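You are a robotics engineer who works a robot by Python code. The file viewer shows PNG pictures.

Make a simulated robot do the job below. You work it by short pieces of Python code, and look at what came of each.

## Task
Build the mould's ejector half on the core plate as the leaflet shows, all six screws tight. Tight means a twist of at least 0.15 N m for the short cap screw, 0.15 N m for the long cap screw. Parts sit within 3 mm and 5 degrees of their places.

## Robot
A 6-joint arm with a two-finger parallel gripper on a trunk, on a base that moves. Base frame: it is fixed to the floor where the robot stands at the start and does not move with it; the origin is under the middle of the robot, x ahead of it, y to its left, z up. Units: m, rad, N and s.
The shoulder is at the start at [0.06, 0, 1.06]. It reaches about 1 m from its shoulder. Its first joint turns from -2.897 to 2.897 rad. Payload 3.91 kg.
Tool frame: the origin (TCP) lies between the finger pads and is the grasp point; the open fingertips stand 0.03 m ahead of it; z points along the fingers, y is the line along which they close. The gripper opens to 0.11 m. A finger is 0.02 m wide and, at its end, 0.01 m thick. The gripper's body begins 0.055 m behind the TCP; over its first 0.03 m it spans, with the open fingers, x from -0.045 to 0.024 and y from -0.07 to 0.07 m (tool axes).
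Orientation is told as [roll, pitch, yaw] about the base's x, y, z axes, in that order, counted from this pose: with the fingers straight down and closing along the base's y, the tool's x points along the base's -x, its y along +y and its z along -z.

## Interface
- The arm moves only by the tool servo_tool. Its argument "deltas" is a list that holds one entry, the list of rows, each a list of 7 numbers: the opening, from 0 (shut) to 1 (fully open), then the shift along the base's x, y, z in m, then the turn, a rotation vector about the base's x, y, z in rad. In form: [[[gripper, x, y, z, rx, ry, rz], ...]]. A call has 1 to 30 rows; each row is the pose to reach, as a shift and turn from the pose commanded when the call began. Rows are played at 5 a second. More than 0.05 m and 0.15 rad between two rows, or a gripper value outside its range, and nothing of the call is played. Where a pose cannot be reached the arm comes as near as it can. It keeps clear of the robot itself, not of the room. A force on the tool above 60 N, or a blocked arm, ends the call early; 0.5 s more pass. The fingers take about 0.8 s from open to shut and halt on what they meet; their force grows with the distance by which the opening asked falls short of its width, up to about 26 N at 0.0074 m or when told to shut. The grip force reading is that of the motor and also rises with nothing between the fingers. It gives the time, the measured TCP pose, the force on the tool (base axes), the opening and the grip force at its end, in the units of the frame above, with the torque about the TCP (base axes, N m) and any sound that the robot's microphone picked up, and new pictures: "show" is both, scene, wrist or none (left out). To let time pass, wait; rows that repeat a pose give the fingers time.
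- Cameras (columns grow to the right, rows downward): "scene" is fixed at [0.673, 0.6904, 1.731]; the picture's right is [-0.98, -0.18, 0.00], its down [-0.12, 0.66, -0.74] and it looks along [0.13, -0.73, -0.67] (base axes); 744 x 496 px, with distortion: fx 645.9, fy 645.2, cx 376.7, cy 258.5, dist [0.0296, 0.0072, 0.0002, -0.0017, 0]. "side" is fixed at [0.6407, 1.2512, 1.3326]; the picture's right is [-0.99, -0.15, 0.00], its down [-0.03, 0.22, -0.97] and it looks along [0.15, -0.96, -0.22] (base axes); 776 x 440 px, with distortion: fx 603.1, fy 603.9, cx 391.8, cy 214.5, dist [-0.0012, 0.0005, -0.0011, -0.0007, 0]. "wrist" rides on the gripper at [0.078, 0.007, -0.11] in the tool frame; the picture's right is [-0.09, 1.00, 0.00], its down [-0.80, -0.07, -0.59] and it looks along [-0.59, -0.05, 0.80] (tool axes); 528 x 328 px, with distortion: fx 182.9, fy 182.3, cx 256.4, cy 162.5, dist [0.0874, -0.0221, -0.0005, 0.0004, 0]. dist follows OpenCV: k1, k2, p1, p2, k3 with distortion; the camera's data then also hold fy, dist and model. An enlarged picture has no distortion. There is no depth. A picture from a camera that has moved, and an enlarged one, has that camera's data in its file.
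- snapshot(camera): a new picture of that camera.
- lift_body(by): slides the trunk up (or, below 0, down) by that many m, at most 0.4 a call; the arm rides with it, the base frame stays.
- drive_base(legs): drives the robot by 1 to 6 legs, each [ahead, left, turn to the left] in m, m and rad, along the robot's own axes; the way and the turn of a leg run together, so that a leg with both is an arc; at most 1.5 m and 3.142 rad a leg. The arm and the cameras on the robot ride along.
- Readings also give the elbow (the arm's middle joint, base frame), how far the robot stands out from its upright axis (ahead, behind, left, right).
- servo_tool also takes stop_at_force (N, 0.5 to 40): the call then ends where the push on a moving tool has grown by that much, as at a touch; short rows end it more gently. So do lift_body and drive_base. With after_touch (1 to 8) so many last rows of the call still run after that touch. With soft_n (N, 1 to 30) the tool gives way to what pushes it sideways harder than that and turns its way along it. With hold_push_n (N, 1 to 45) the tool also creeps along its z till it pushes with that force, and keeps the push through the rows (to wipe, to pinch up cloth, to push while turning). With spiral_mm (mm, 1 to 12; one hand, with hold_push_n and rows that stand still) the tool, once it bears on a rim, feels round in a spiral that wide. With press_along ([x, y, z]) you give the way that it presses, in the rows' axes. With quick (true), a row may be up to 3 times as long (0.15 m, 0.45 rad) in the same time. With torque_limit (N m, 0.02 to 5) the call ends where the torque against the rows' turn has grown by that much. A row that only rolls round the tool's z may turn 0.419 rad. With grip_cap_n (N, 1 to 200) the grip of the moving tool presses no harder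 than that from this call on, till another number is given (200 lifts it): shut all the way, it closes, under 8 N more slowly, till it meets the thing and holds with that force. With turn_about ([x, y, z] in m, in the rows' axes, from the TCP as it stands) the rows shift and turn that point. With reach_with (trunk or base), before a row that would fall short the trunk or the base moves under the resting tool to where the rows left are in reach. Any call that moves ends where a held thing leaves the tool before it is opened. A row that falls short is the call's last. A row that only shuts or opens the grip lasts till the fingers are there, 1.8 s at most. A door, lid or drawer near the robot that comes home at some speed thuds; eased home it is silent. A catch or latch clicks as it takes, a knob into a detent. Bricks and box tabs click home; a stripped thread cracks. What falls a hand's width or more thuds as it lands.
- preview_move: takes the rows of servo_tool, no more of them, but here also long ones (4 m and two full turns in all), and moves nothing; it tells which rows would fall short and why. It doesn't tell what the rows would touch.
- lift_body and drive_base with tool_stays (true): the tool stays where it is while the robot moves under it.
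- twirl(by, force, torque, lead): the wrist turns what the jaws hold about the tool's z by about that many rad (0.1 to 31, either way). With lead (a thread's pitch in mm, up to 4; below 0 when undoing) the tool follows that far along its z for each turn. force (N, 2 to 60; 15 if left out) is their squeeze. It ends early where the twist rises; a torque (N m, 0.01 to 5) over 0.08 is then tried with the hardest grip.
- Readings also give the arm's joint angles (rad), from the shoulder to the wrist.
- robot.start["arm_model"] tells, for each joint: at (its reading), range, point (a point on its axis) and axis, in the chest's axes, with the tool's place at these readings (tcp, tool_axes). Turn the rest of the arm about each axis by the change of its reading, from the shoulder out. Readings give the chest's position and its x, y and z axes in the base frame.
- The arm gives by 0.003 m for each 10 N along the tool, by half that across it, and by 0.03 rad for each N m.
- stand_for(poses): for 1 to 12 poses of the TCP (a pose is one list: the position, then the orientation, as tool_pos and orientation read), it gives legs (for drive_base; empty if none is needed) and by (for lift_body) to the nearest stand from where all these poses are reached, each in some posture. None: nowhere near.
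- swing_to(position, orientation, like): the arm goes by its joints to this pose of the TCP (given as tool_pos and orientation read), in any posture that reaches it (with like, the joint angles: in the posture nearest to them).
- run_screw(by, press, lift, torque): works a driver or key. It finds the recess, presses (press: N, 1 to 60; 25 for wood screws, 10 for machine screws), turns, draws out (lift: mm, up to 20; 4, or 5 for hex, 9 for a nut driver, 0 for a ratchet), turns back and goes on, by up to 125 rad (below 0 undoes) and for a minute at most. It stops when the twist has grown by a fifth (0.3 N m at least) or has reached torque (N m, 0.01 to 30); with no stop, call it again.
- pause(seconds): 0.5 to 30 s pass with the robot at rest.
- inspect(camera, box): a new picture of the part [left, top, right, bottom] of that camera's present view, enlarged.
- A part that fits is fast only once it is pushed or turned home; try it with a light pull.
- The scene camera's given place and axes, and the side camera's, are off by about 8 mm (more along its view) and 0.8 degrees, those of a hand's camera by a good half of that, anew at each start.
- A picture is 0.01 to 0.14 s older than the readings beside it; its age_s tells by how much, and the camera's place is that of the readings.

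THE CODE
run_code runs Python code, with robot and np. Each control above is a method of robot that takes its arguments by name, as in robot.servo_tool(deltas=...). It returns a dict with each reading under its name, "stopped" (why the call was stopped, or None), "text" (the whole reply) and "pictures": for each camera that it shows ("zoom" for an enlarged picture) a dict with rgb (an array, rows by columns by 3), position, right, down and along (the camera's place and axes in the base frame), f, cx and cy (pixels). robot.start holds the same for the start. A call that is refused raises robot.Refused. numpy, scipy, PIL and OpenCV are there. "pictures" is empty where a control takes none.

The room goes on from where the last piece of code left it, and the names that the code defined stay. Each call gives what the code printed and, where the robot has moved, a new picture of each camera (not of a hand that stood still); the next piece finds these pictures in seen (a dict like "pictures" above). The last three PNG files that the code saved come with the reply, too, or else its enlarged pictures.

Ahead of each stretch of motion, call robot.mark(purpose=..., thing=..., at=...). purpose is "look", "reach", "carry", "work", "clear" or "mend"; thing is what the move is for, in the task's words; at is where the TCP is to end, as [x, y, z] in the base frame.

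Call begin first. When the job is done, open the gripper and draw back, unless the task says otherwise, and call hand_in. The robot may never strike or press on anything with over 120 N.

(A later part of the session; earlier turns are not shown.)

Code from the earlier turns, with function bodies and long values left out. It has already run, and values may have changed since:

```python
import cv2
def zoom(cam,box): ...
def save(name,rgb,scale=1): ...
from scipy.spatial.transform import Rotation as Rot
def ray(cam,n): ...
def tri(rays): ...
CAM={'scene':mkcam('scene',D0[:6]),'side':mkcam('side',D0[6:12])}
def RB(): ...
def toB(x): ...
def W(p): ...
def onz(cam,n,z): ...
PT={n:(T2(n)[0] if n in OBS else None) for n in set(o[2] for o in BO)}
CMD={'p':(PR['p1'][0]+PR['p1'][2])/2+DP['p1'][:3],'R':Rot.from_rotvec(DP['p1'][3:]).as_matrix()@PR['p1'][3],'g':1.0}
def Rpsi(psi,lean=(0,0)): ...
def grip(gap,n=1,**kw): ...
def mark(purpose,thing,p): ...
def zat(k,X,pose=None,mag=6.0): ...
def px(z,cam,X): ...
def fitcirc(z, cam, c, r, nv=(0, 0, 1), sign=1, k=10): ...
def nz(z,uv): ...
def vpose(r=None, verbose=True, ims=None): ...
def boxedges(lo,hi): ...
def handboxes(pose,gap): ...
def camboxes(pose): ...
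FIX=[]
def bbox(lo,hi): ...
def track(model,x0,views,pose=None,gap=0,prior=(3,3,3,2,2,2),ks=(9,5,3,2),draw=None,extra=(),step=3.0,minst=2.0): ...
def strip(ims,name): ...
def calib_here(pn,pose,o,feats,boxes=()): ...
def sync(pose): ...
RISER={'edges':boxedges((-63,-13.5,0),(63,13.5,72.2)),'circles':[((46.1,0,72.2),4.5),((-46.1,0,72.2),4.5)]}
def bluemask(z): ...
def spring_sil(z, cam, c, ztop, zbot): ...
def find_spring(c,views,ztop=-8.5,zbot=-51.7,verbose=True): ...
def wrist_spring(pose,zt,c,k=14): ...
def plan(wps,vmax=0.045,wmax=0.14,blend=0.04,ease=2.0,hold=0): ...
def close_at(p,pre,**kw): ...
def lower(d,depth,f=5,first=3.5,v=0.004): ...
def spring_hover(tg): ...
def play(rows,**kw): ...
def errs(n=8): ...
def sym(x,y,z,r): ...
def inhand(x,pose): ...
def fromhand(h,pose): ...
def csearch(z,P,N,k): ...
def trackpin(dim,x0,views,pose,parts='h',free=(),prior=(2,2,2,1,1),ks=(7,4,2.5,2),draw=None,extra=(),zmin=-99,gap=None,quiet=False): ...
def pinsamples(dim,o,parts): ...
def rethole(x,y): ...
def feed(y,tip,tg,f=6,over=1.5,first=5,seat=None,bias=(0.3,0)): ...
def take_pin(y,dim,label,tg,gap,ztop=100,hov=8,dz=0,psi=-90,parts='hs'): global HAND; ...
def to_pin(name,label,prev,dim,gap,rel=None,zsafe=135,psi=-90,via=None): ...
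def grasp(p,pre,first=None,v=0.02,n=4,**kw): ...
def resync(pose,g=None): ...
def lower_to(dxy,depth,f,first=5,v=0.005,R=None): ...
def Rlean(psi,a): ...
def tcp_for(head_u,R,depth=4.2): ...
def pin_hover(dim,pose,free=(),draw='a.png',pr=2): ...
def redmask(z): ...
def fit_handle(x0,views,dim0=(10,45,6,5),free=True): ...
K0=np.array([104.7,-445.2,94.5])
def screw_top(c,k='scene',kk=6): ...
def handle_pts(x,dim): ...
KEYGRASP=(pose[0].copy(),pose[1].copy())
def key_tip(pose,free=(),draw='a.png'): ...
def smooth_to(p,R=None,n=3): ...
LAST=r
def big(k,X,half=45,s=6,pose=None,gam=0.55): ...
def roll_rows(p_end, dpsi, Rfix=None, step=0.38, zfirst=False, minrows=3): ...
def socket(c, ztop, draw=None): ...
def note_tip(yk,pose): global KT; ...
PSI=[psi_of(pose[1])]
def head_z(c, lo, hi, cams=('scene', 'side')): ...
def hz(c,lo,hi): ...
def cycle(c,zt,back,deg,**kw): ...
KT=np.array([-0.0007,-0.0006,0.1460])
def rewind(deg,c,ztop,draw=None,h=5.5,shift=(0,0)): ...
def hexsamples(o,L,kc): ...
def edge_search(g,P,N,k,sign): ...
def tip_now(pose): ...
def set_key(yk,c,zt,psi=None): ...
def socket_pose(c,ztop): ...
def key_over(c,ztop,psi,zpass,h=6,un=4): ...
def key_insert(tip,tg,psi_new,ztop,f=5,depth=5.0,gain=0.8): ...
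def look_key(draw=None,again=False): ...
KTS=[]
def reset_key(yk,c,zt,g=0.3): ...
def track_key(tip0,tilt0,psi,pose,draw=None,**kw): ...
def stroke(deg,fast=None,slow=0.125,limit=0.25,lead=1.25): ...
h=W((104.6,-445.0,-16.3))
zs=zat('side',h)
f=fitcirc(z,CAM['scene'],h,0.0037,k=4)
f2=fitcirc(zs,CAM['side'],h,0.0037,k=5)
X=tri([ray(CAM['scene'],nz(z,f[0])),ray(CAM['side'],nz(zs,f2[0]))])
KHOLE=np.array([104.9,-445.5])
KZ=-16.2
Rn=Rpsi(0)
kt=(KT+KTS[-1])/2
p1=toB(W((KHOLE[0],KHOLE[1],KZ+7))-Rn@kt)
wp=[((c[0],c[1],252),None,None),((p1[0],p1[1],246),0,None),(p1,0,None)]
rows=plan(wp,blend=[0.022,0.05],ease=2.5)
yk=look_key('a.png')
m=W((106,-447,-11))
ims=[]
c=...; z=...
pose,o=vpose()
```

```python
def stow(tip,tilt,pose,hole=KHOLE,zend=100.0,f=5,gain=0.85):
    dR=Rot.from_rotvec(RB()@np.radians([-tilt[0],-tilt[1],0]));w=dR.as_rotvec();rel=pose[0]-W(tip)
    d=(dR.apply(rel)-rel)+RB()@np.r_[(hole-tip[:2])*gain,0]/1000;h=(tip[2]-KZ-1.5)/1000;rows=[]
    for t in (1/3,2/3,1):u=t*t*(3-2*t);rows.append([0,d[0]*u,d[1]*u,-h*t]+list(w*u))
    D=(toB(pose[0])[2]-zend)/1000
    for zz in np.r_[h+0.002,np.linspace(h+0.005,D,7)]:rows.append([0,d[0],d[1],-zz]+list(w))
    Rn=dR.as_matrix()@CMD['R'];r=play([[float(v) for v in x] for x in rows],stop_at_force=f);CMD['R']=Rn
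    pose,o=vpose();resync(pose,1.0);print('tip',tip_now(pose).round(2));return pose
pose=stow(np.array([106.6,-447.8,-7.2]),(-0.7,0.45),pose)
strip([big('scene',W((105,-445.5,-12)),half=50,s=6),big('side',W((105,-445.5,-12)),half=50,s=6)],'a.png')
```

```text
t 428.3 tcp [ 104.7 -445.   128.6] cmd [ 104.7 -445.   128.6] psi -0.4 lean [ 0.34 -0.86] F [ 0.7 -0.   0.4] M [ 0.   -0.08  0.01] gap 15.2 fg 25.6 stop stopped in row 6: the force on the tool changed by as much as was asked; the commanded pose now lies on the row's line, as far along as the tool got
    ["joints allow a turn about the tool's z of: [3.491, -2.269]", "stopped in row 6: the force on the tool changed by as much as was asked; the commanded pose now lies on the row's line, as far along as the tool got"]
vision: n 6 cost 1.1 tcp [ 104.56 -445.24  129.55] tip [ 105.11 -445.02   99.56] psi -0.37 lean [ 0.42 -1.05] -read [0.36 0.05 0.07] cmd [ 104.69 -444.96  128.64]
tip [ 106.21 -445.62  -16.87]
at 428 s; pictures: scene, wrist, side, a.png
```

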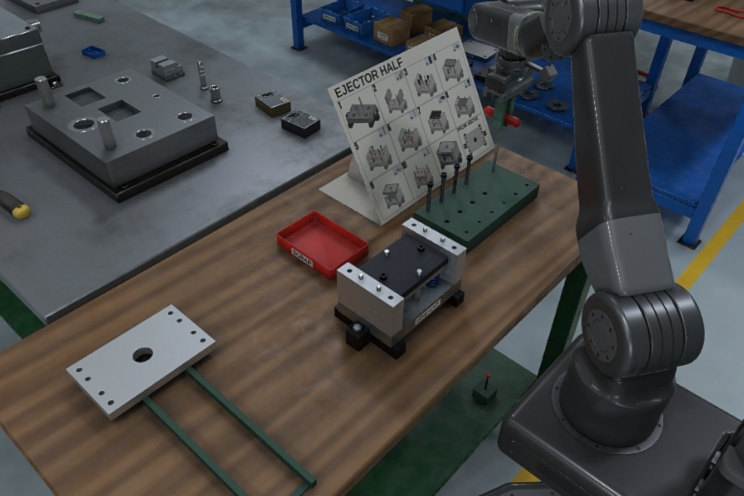

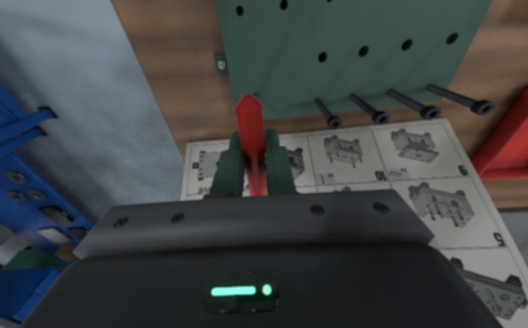

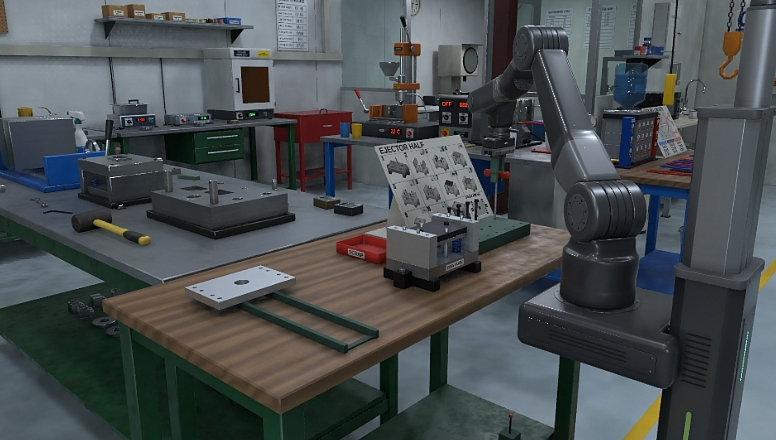

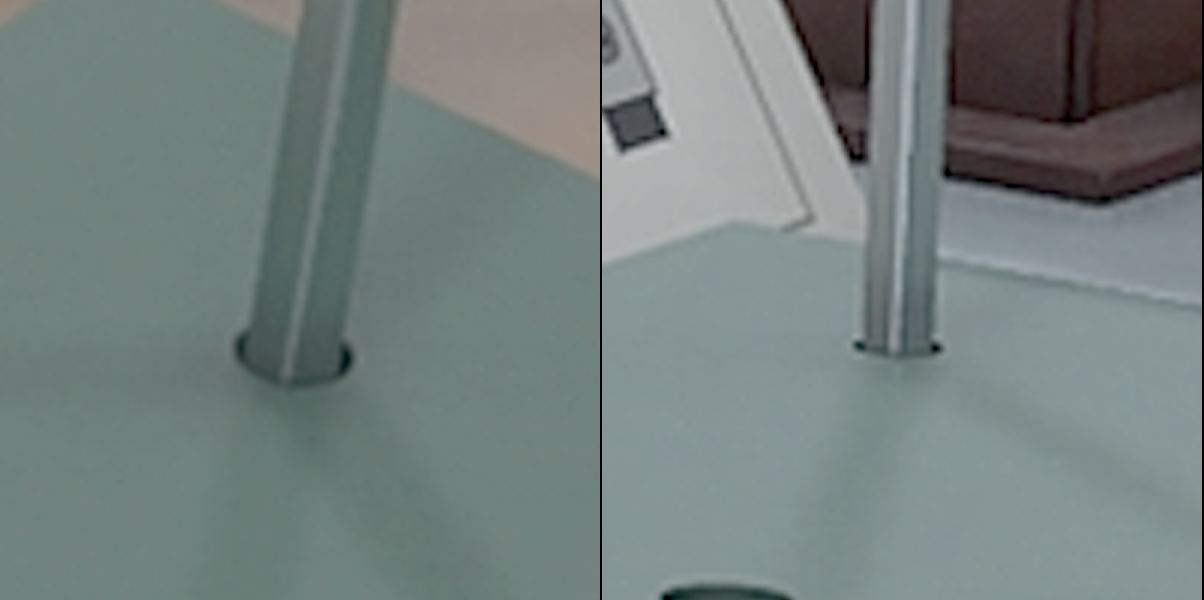

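```python
yk=track_key(np.array([105.2,-445.6,-16.8]),(0,0),0,pose,draw='b.png',prior=(1.5,1.5,1,1,1),ks=(5,3,2),zmin=-15.5)
m=W((105,-445.5,-15));ims=[]
for k in('scene','side'):
    z=zat(k,m);c=px(z,CAM[k],m);s=14;half=25
    M=np.array([[s,0,half*s-c[0]*s],[0,s,half*s-c[1]*s]],float)
    im=cv2.warpAffine(z['rgb'],M,(2*half*s,2*half*s),flags=cv2.INTER_CUBIC).astype(float);lo,hi=np.percentile(im,[0.3,99.8]);im=np.clip((im-lo)/(hi-lo)*255,0,255).astype(np.uint8)
    for cc,r_,col in((yk[:3],3.46,(255,0,0)),(np.r_[KHOLE+[.1,-.2],KZ],3.7,(0,255,0))):
        P=px(z,CAM[k],np.array([W(cc+r_*np.array([np.cos(a),np.sin(a),0])) for a in np.radians(np.arange(0,360,60 if r_<3.5 else 20))]))
        for a in (P-c+half)*s:cv2.circle(im,(int(a[0]),int(a[1])),3,col,-1)
    ims.append(im)
strip(ims,'a.png')
```

```text
key tip [ 103.87 -443.34  -16.81   -0.78   -0.37] pred [ 105.2 -445.6  -16.8] inl 0.98
at 428 s; pictures: b.png, a.png
```

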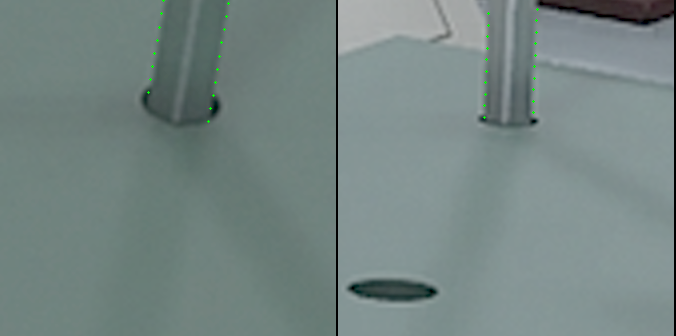

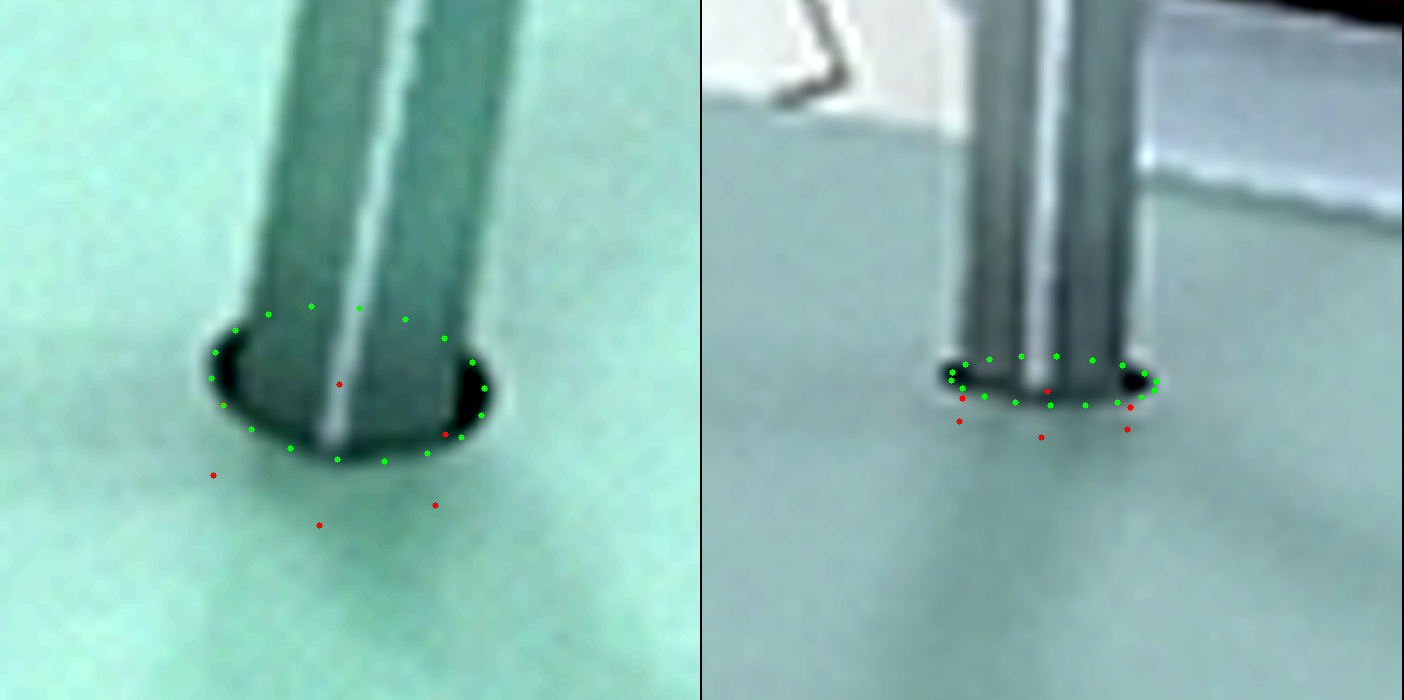

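```python
d=RB()@np.array([0.3,-0.35,0])/1000;D=(toB(CMD['p'])[2]-100.0)/1000
rows=[[0,d[0]*.6,d[1]*.6,0,0,0,0],[0,d[0],d[1],-0.001,0,0,0]]+[[0,d[0],d[1],-zz,0,0,0] for zz in np.linspace(0.004,D,7)]
play([[float(v) for v in x] for x in rows],stop_at_force=6);pose,o=vpose();resync(pose,1.0);print(tip_now(pose))
```

```text
t 430.5 tcp [ 105.9 -445.6   99.9] cmd [ 104.9 -445.6  100. ] psi -0.4 lean [ 0.74 -0.46] F [-0.  -0.4 -0.6] M [-0.    0.02  0.02] gap 15.2 fg 26.1 stop None
    ["joints allow a turn about the tool's z of: [3.491, -2.269]"]
vision: n 7 cost 2.5 tcp [ 105.91 -446.72  100.19] tip [ 106.13 -446.32   70.2 ] psi -0.35 lean [ 0.77 -0.43] -read [ 0.24 -0.48 -0.15] cmd [ 104.86 -445.59  100.  ]
[ 105.9808 -446.1909  -46.2454]
at 430 s; pictures: scene, wrist, side, 935_zoom.png, 936_zoom.png
```

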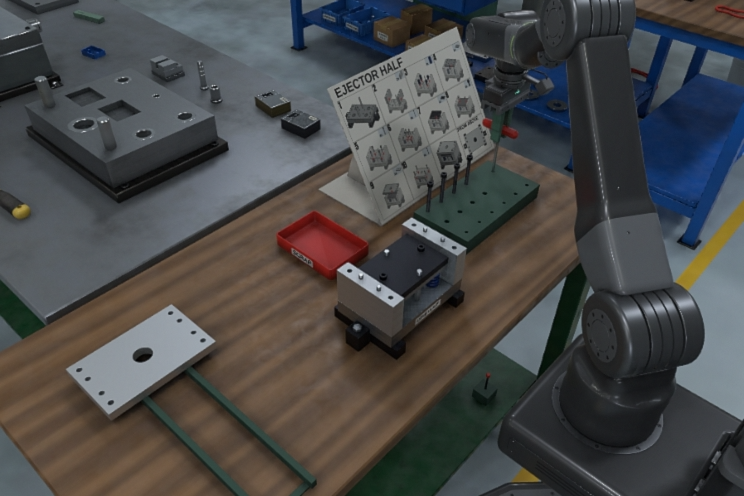

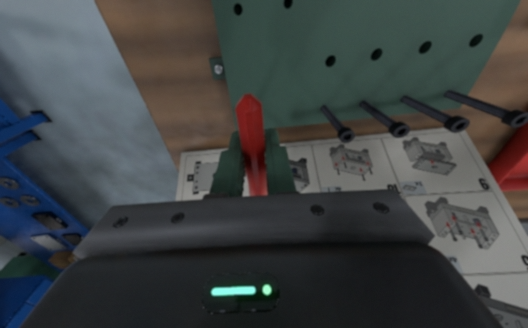

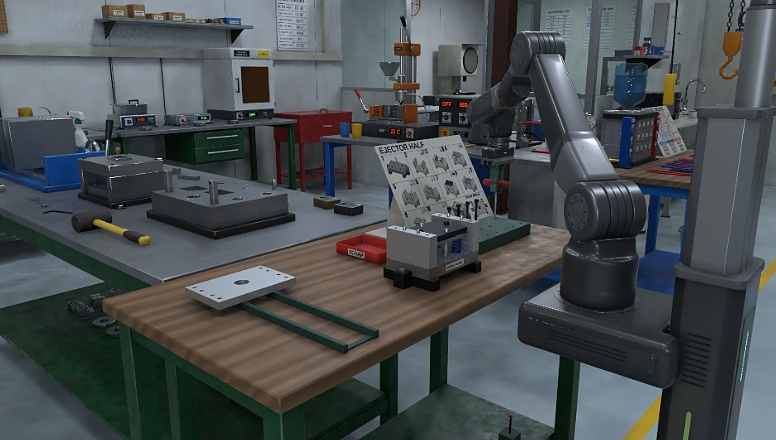

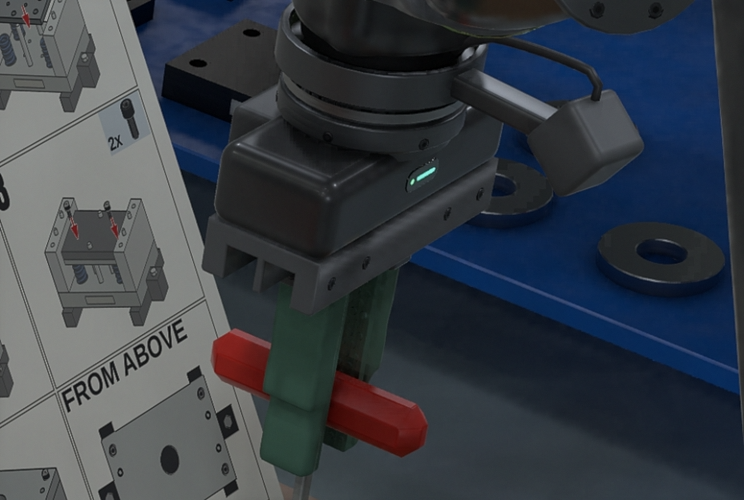

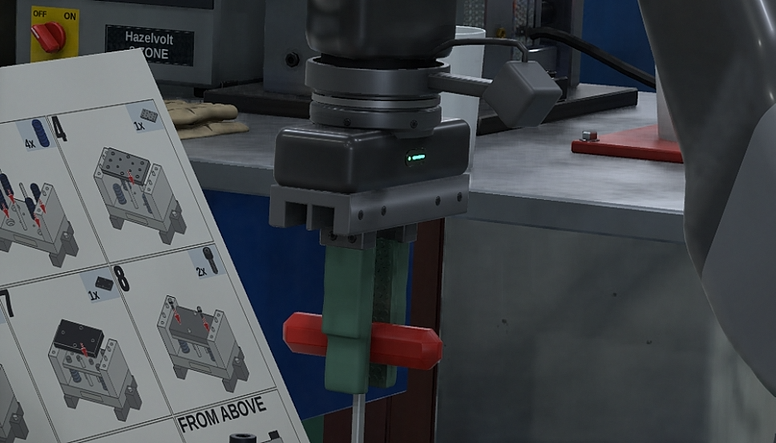

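```python
CLP={'edges':boxedges((-63,-98,0),(63,98,17)),'circles':sym(46.1,84.6,17,4.5)+sym(20,84.6,17,4.2)+[((0,0,17),17)]}
m=W((220.3,390.7,-25));V=[('scene',zat('scene',m,mag=4)),('side',zat('side',m,mag=5))]
xc=track(CLP,[220.3,390.7,-36,0,0,0],V,draw='a.png')
z=zoom('scene',[370,125,500,212]);save('b.png',z['rgb'],2)
z=zoom('side',[385,170,505,238]);save('c.png',z['rgb'],2)
```

```text
track [220.13 391.02 -35.94  -0.02  -0.02  -0.01] sd [0.03 0.02 0.02 0.01 0.01 0.02] n [506, 506] inl 0.85
at 430 s; pictures: a.png, b.png, c.png
```

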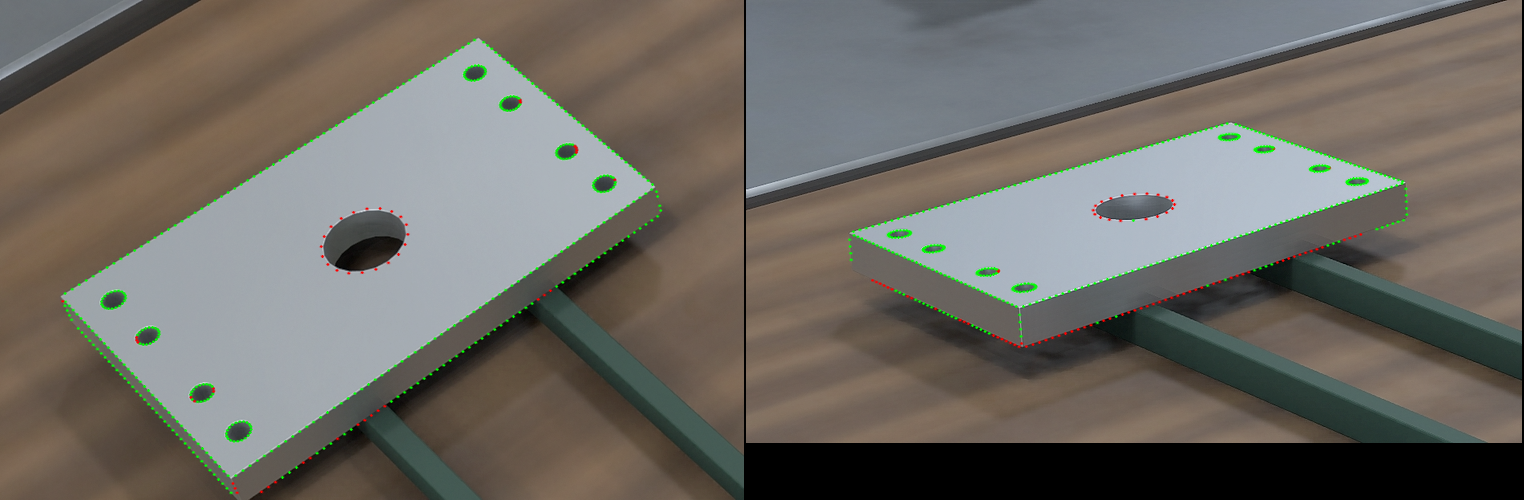

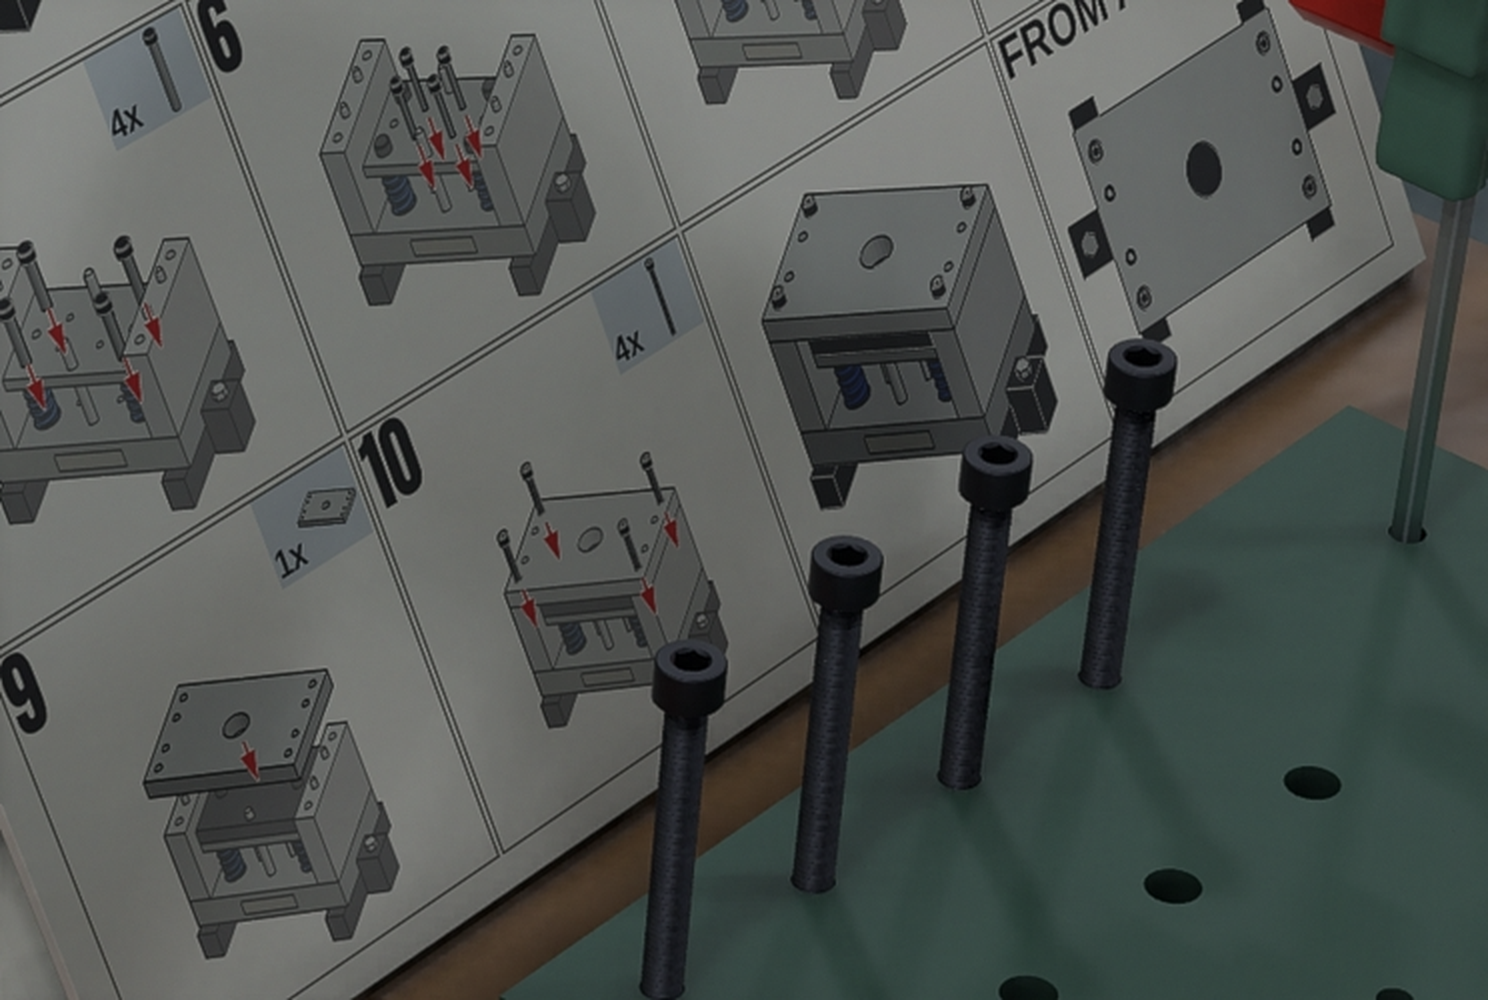

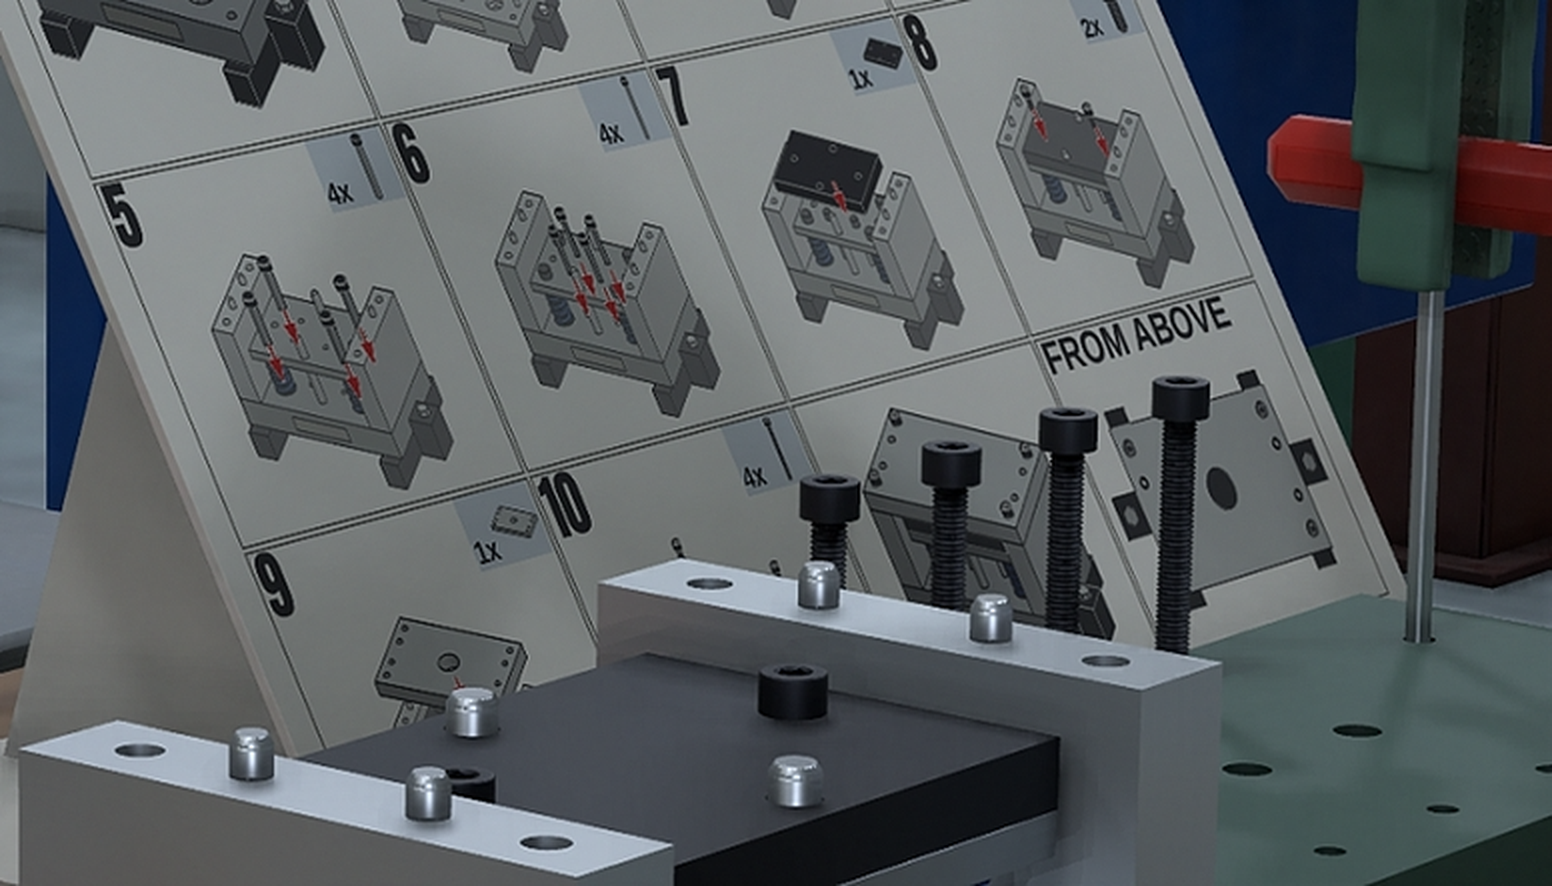

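```python
for k in('scene','side'):
    for cc,r0 in(((220.13,391.02,-19),0.016),((220.13-46.1,391.02+84.6,-19),0.0045),((220.13-20,391.02+84.6,-19),0.0042),((220.13+20,391.02+84.6,-19),0.0042),((220.13+46.1,391.02+84.6,-19),0.0045),((220.13-46.1,391.02-84.6,-19),0.0045),((220.13-20,391.02-84.6,-19),0.0042),((220.13+20,391.02-84.6,-19),0.0042),((220.13+46.1,391.02-84.6,-19),0.0045)):
        if k=='side':continue
        X=W(cc);z=zat('scene',X);zs=zat('side',X);f=fitcirc(z,CAM['scene'],X,r0,k=4);f2=fitcirc(zs,CAM['side'],X,r0,k=4)
        p_,e_=tri([ray(CAM['scene'],nz(z,f[0])),ray(CAM['side'],nz(zs,f2[0]))]);print((toB(p_)-[220.13,391.02,0]).round(2),round(f[1]*1e3,2),round(f2[1]*1e3,2),round(e_[0]*1e3,2))
for th in(15.5,16,16.5):
    CLP={'edges':boxedges((-63,-98,0),(63,98,th)),'circles':sym(46.1,84.6,th,4.5)+sym(20,84.6,th,4.4)+[((0,0,th),16)]}
    xc=track(CLP,[220.13,391.02,-19-th,0,0,0],V)
save('a.png',V[0][1]['rgb'],1)
```

```text
[ -0.12  -0.06 -19.03] 16.02 16.02 0.07
[-46.23  84.59 -19.04] 4.72 4.63 0.09
[-20.16  84.65 -18.97] 4.52 4.4 0.02
[ 19.99  84.57 -19.06] 4.5 4.39 0.07
[ 46.03  84.56 -19.05] 4.7 4.57 0.08
[-46.21 -84.68 -18.94] 4.72 4.62 0.0
[-20.12 -84.75 -19.04] 4.54 4.44 0.08
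[ 20.06 -84.79 -19.13] 4.52 4.42 0.06
[ 45.96 -84.71 -19.03] 4.72 4.63 0.04
track [220.08 391.01 -34.48  -0.04  -0.1   -0.02] sd [0.03 0.02 0.02 0.01 0.01 0.02] n [505, 503] inl 0.82
track [220.08 391.02 -34.99  -0.04  -0.11  -0.03] sd [0.03 0.02 0.02 0.01 0.01 0.02] n [505, 508] inl 0.91
track [220.12 391.01 -35.47  -0.03  -0.06  -0.03] sd [0.03 0.02 0.02 0.01 0.01 0.01] n [505, 508] inl 0.99
at 430 s; pictures: a.png
```

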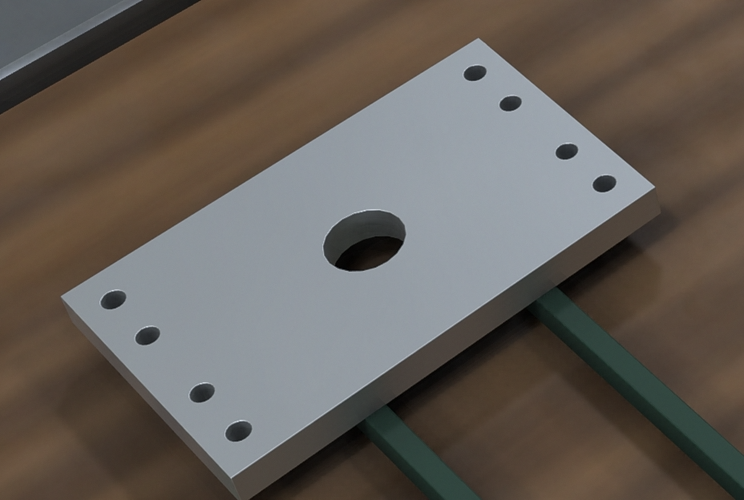

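```python
CLP={'edges':boxedges((-63,-98,0),(63,98,16.5)),'circles':sym(46.1,84.6,16.5,4.65)+sym(20,84.6,16.5,4.45)+[((0,0,16.5),16)]}
c=toB(CMD['p']);mark('clear','hex key',(c[0],c[1],152));grip(34)
g=np.array([220.1-37.75,391.0,-35.5-2.5+30]);mark('reach','clamp plate',g)
wp=[((c[0],c[1],155),None,34),((g[0]-12,g[1]-170,150),-90,64),((g[0],g[1],85),-90,64),((g[0],g[1],25),-90,64)]
rows=plan(wp,blend=[0.02,0.08,0.04],ease=2.5,vmax=0.047);print(len(rows));print(np.round([toB(CMD['p']+np.array(r[1:4])) for r in rows],0).tolist())
assert len(rows)<=30
play(rows);pose,o=vpose();resync(pose)
m=W((200,391,-10));strip([zat('scene',m)['rgb'],zat('side',m)['rgb']],'a.png')
```

```text
t 431.0 tcp [ 104.7 -445.9   99.9] cmd [ 105.9 -446.7  100.2] psi -0.4 lean [ 0.4 -0.8] F [ 0.7 -0.5  0.2] M [-0.01 -0.01  0.01] gap 34.2 fg 0.0 stop None
    ['mean force: [-0.19, -0.04, -0.01]', "joints allow a turn about the tool's z of: [3.491, -2.269]"]
25
[[106.0, -447.0, 109.0], [106.0, -447.0, 136.0], [106.0, -443.0, 148.0], [107.0, -434.0, 154.0], [110.0, -402.0, 155.0], [115.0, -355.0, 154.0], [119.0, -309.0, 154.0], [124.0, -262.0, 154.0], [128.0, -216.0, 153.0], [133.0, -170.0, 153.0], [137.0, -123.0, 153.0], [142.0, -77.0, 152.0], [146.0, -30.0, 152.0], [151.0, 16.0, 152.0], [155.0, 62.0, 151.0], [160.0, 109.0, 151.0], [164.0, 155.0, 150.0], [168.0, 201.0, 146.0], [172.0, 247.0, 137.0], [175.0, 291.0, 123.0], [178.0, 335.0, 107.0], [181.0, 373.0, 88.0], [182.0, 390.0, 60.0], [182.0, 391.0, 34.0], [182.0, 391.0, 25.0]]
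t 437.4 tcp [179.7 391.8  22.3] cmd [182.3 391.   25. ] psi -90.4 lean [-0.4  0. ] F [0.5 0.4 0.6] M [0.03 0.02 0.02] gap 63.3 fg 0.1 stop None
    ["joints allow a turn about the tool's z of: [0.698, -5.236]"]
vision: n 5 cost 1.6 tcp [180.84 391.99  23.11] tip [180.87 391.73  -6.89] psi -90.39 lean [-0.5  -0.07] -read [0.89 0.73 0.43] cmd [182.35 391.    25.  ]
at 437 s; pictures: scene, wrist, side, a.png
```

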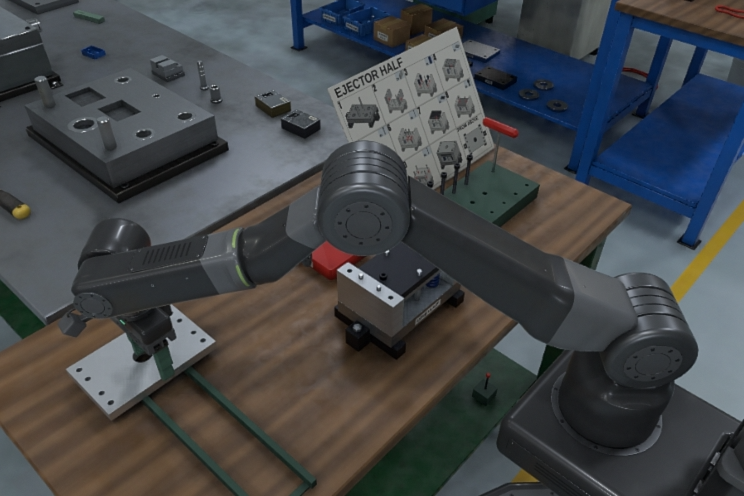

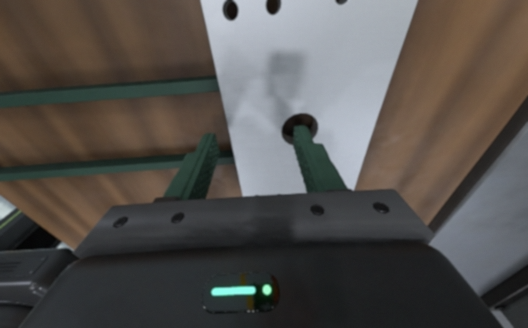

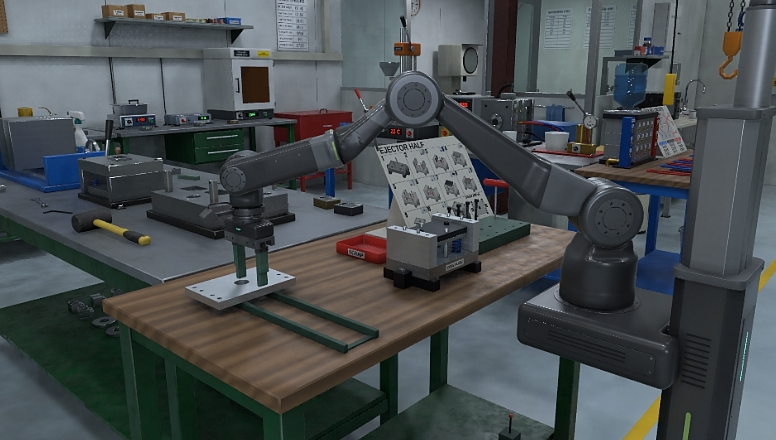

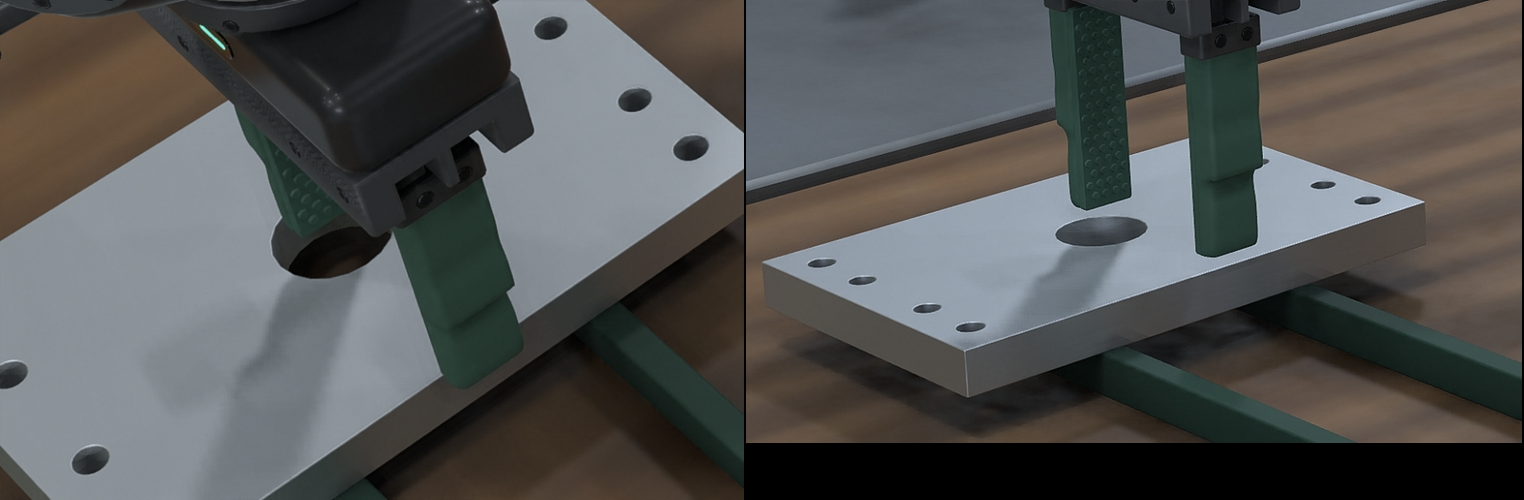

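```python
pose=grasp((182.1,391.0,-7.5),61)
m=W((220,391,-25));V=[('scene',zat('scene',m,mag=4)),('side',zat('side',m,mag=5))]
xc=track(CLP,[220.1,391.0,-35.5,0,0,0],V,pose,gap=LAST['finger_gap'],draw='a.png');HAND=inhand(xc,pose);print(HAND[0]*1e3)
```

```text
t 439.6 tcp [182.1 391.2  -5. ] cmd [182.1 391.   -7.5] psi -90.3 lean [-0.4  0. ] F [-1.8 -1.1  0.7] M [-0.05 -0.05 -0.02] gap 46.7 fg 26.1 stop None
    ["joints allow a turn about the tool's z of: [0.698, -5.236]"]
vision: n 5 cost 2.7 tcp [182.08 391.39  -5.63] tip [182.1  391.13 -35.63] psi -90.27 lean [-0.5  -0.04] -read [ 0.58  0.95 -1.06] cmd [182.1 391.   -7.5]
track [220.98 390.98 -35.46  -0.04  -0.08  -0.07] sd [0.03 0.02 0.02 0.01 0.02 0.02] n [381, 413] inl 0.99
[ 0.0298 38.8786 29.8511]
at 440 s; pictures: scene, wrist, side, a.png
```

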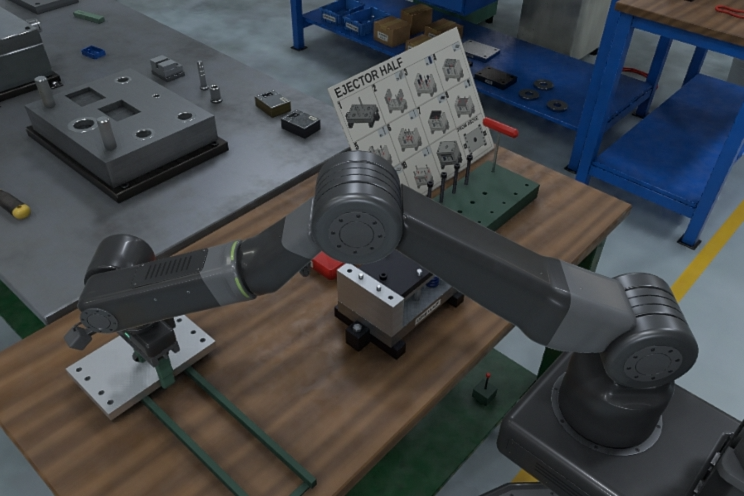

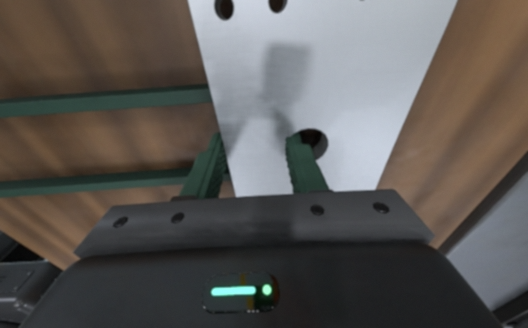

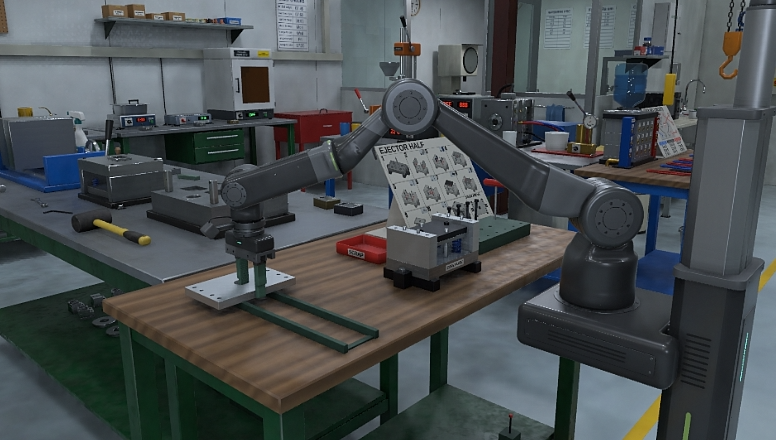

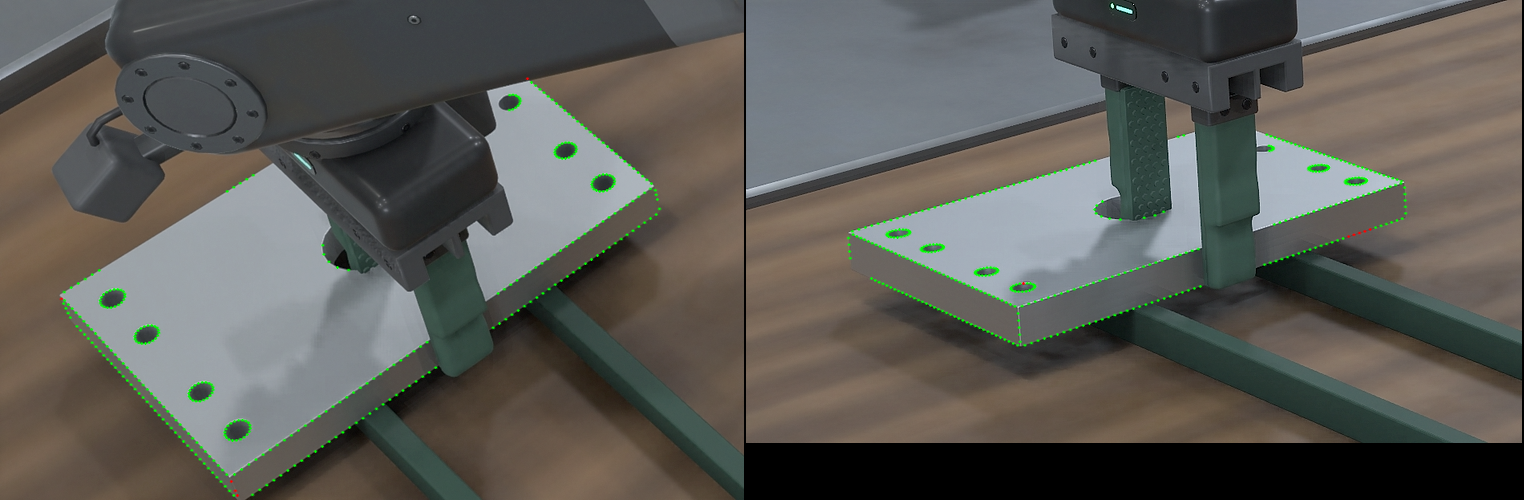

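```python
c=toB(CMD['p']);mark('carry','clamp plate',(-38.9,0,72.2+29.85))
pose=smooth_to(c+[0,0,22],n=4)
x0=fromhand(HAND,pose);print('pred',x0.round(2));m=W(x0[:3]+[0,0,8]);V=[('scene',zat('scene',m,mag=4)),('side',zat('side',m,mag=5))]
xc=track(CLP,x0,V,pose,gap=LAST['finger_gap'],draw='a.png',ks=(14,9,5,3,2));HAND=inhand(xc,pose);print(HAND[0]*1e3)
```

```text
t 440.7 tcp [182.2 393.   17.5] cmd [182.1 391.3  16.1] psi -90.4 lean [-0.28  0.69] F [  0.1  -0.4 -11.5] M [0.02 0.42 0.01] gap 46.7 fg 25.9 stop None
    ["joints allow a turn about the tool's z of: [0.698, -5.236]"]
vision: n 5 cost 0.9 tcp [182.07 391.93  17.02] tip [181.77 391.7  -12.98] psi -90.33 lean [-0.43  0.57] -read [-0.01  0.09 -0.45] cmd [182.09 391.33  16.09]
pred [220.65 391.51 -13.22   0.03   0.53  -0.13]
track [220.99 390.95 -13.82   0.01   0.83  -0.21] sd [0.03 0.02 0.02 0.01 0.02 0.02] n [376, 412] inl 1.0
[-0.5202 39.2307 30.4576]
at 441 s; pictures: scene, wrist, side, a.png
```

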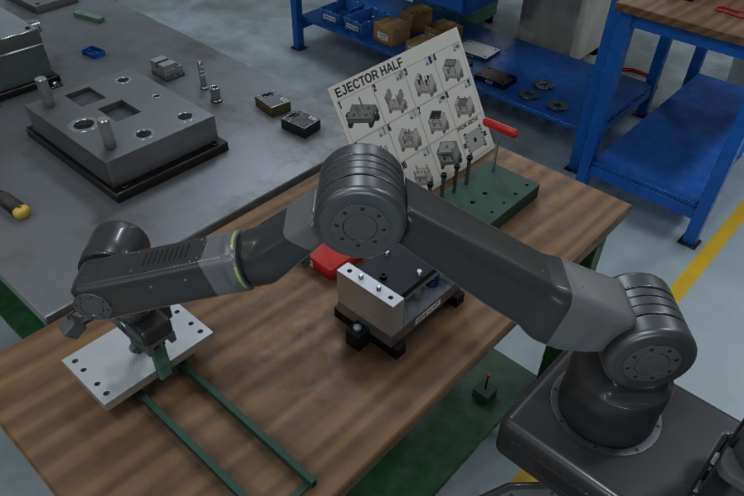

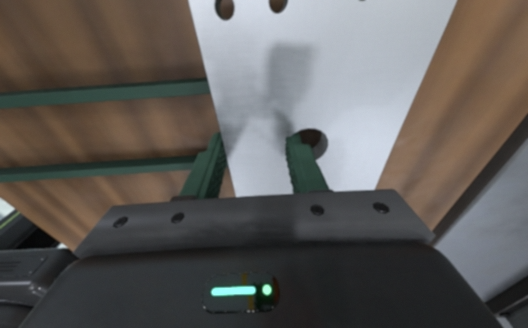

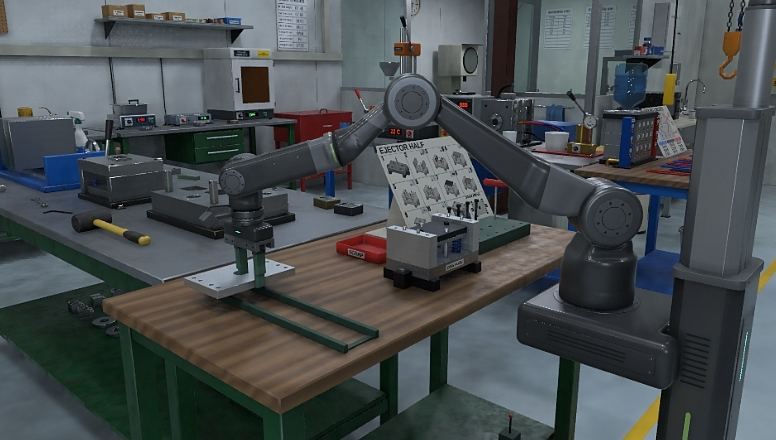

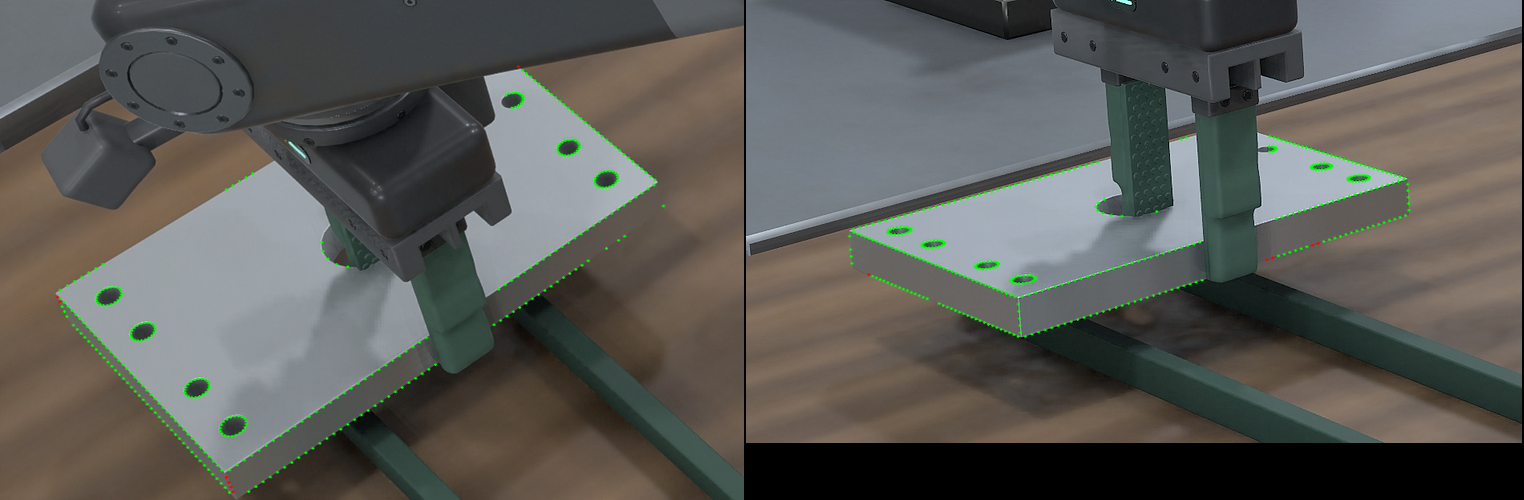

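```python
print({k:v for k,v in RISER.items() if k!='edges'})
FIX0=list(FIX);FIX.clear()
XB={}
for sy,ex in((1,[]),(-1,[FIX0[0],((-48,-68,38),(48,68,61))])):
    m=W((0,sy*84.6,50));V=[('scene',zat('scene',m)),('side',zat('side',m))]
    XB[sy]=track(RISER,[-0.4,sy*84.8,0,0,0,0],V,pose,gap=LAST['finger_gap'],draw='a.png' if sy>0 else 'b.png',extra=ex,ks=(5,3,2),prior=(1,1,.5,.3,.3,.5))
FIX.extend(FIX0)
for sy in(1,-1):
  for sx in(1,-1):
    X=W((sx*46.1-0.3,sy*84.7,72.2));z=zat('scene',X);zs=zat('side',X);f=fitcirc(z,CAM['scene'],X,0.0046,k=4);f2=fitcirc(zs,CAM['side'],X,0.0046,k=4)
    p_,e_=tri([ray(CAM['scene'],nz(z,f[0])),ray(CAM['side'],nz(zs,f2[0]))]);print(toB(p_).round(2),toB(onz(CAM['scene'],nz(z,f[0]),X[2])).round(2),round(f[1]*1e3,2),round(f2[1]*1e3,2),round(e_[0]*1e3,2))
```

```text
{'circles': [((46.1, 0, 72.2), 4.5), ((-46.1, 0, 72.2), 4.5)]}
track [-0.49 85.    0.04  0.31 -0.05 -0.05] sd [0.04 0.04 0.03 0.03 0.02 0.03] n [216, 238] inl 0.89
track [ -0.32 -84.99  -0.02  -0.13  -0.06   0.12] sd [0.13 0.16 0.06 0.08 0.03 0.08] n [16, 197] inl 0.99
[45.56 84.52 72.32] [45.65 84.43 72.2 ] 4.49 4.47 0.01
[-46.51  84.64  72.15] [-46.55  84.68  72.2 ] 4.51 4.45 0.01
[ 46.98 -86.84  71.54] [ 46.32 -86.31  72.2 ] 5.62 4.43 0.2
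[-44.77 -87.29  71.4 ] [-45.19 -86.43  72.2 ] 4.7 4.43 0.11
at 441 s; pictures: a.png, b.png
```

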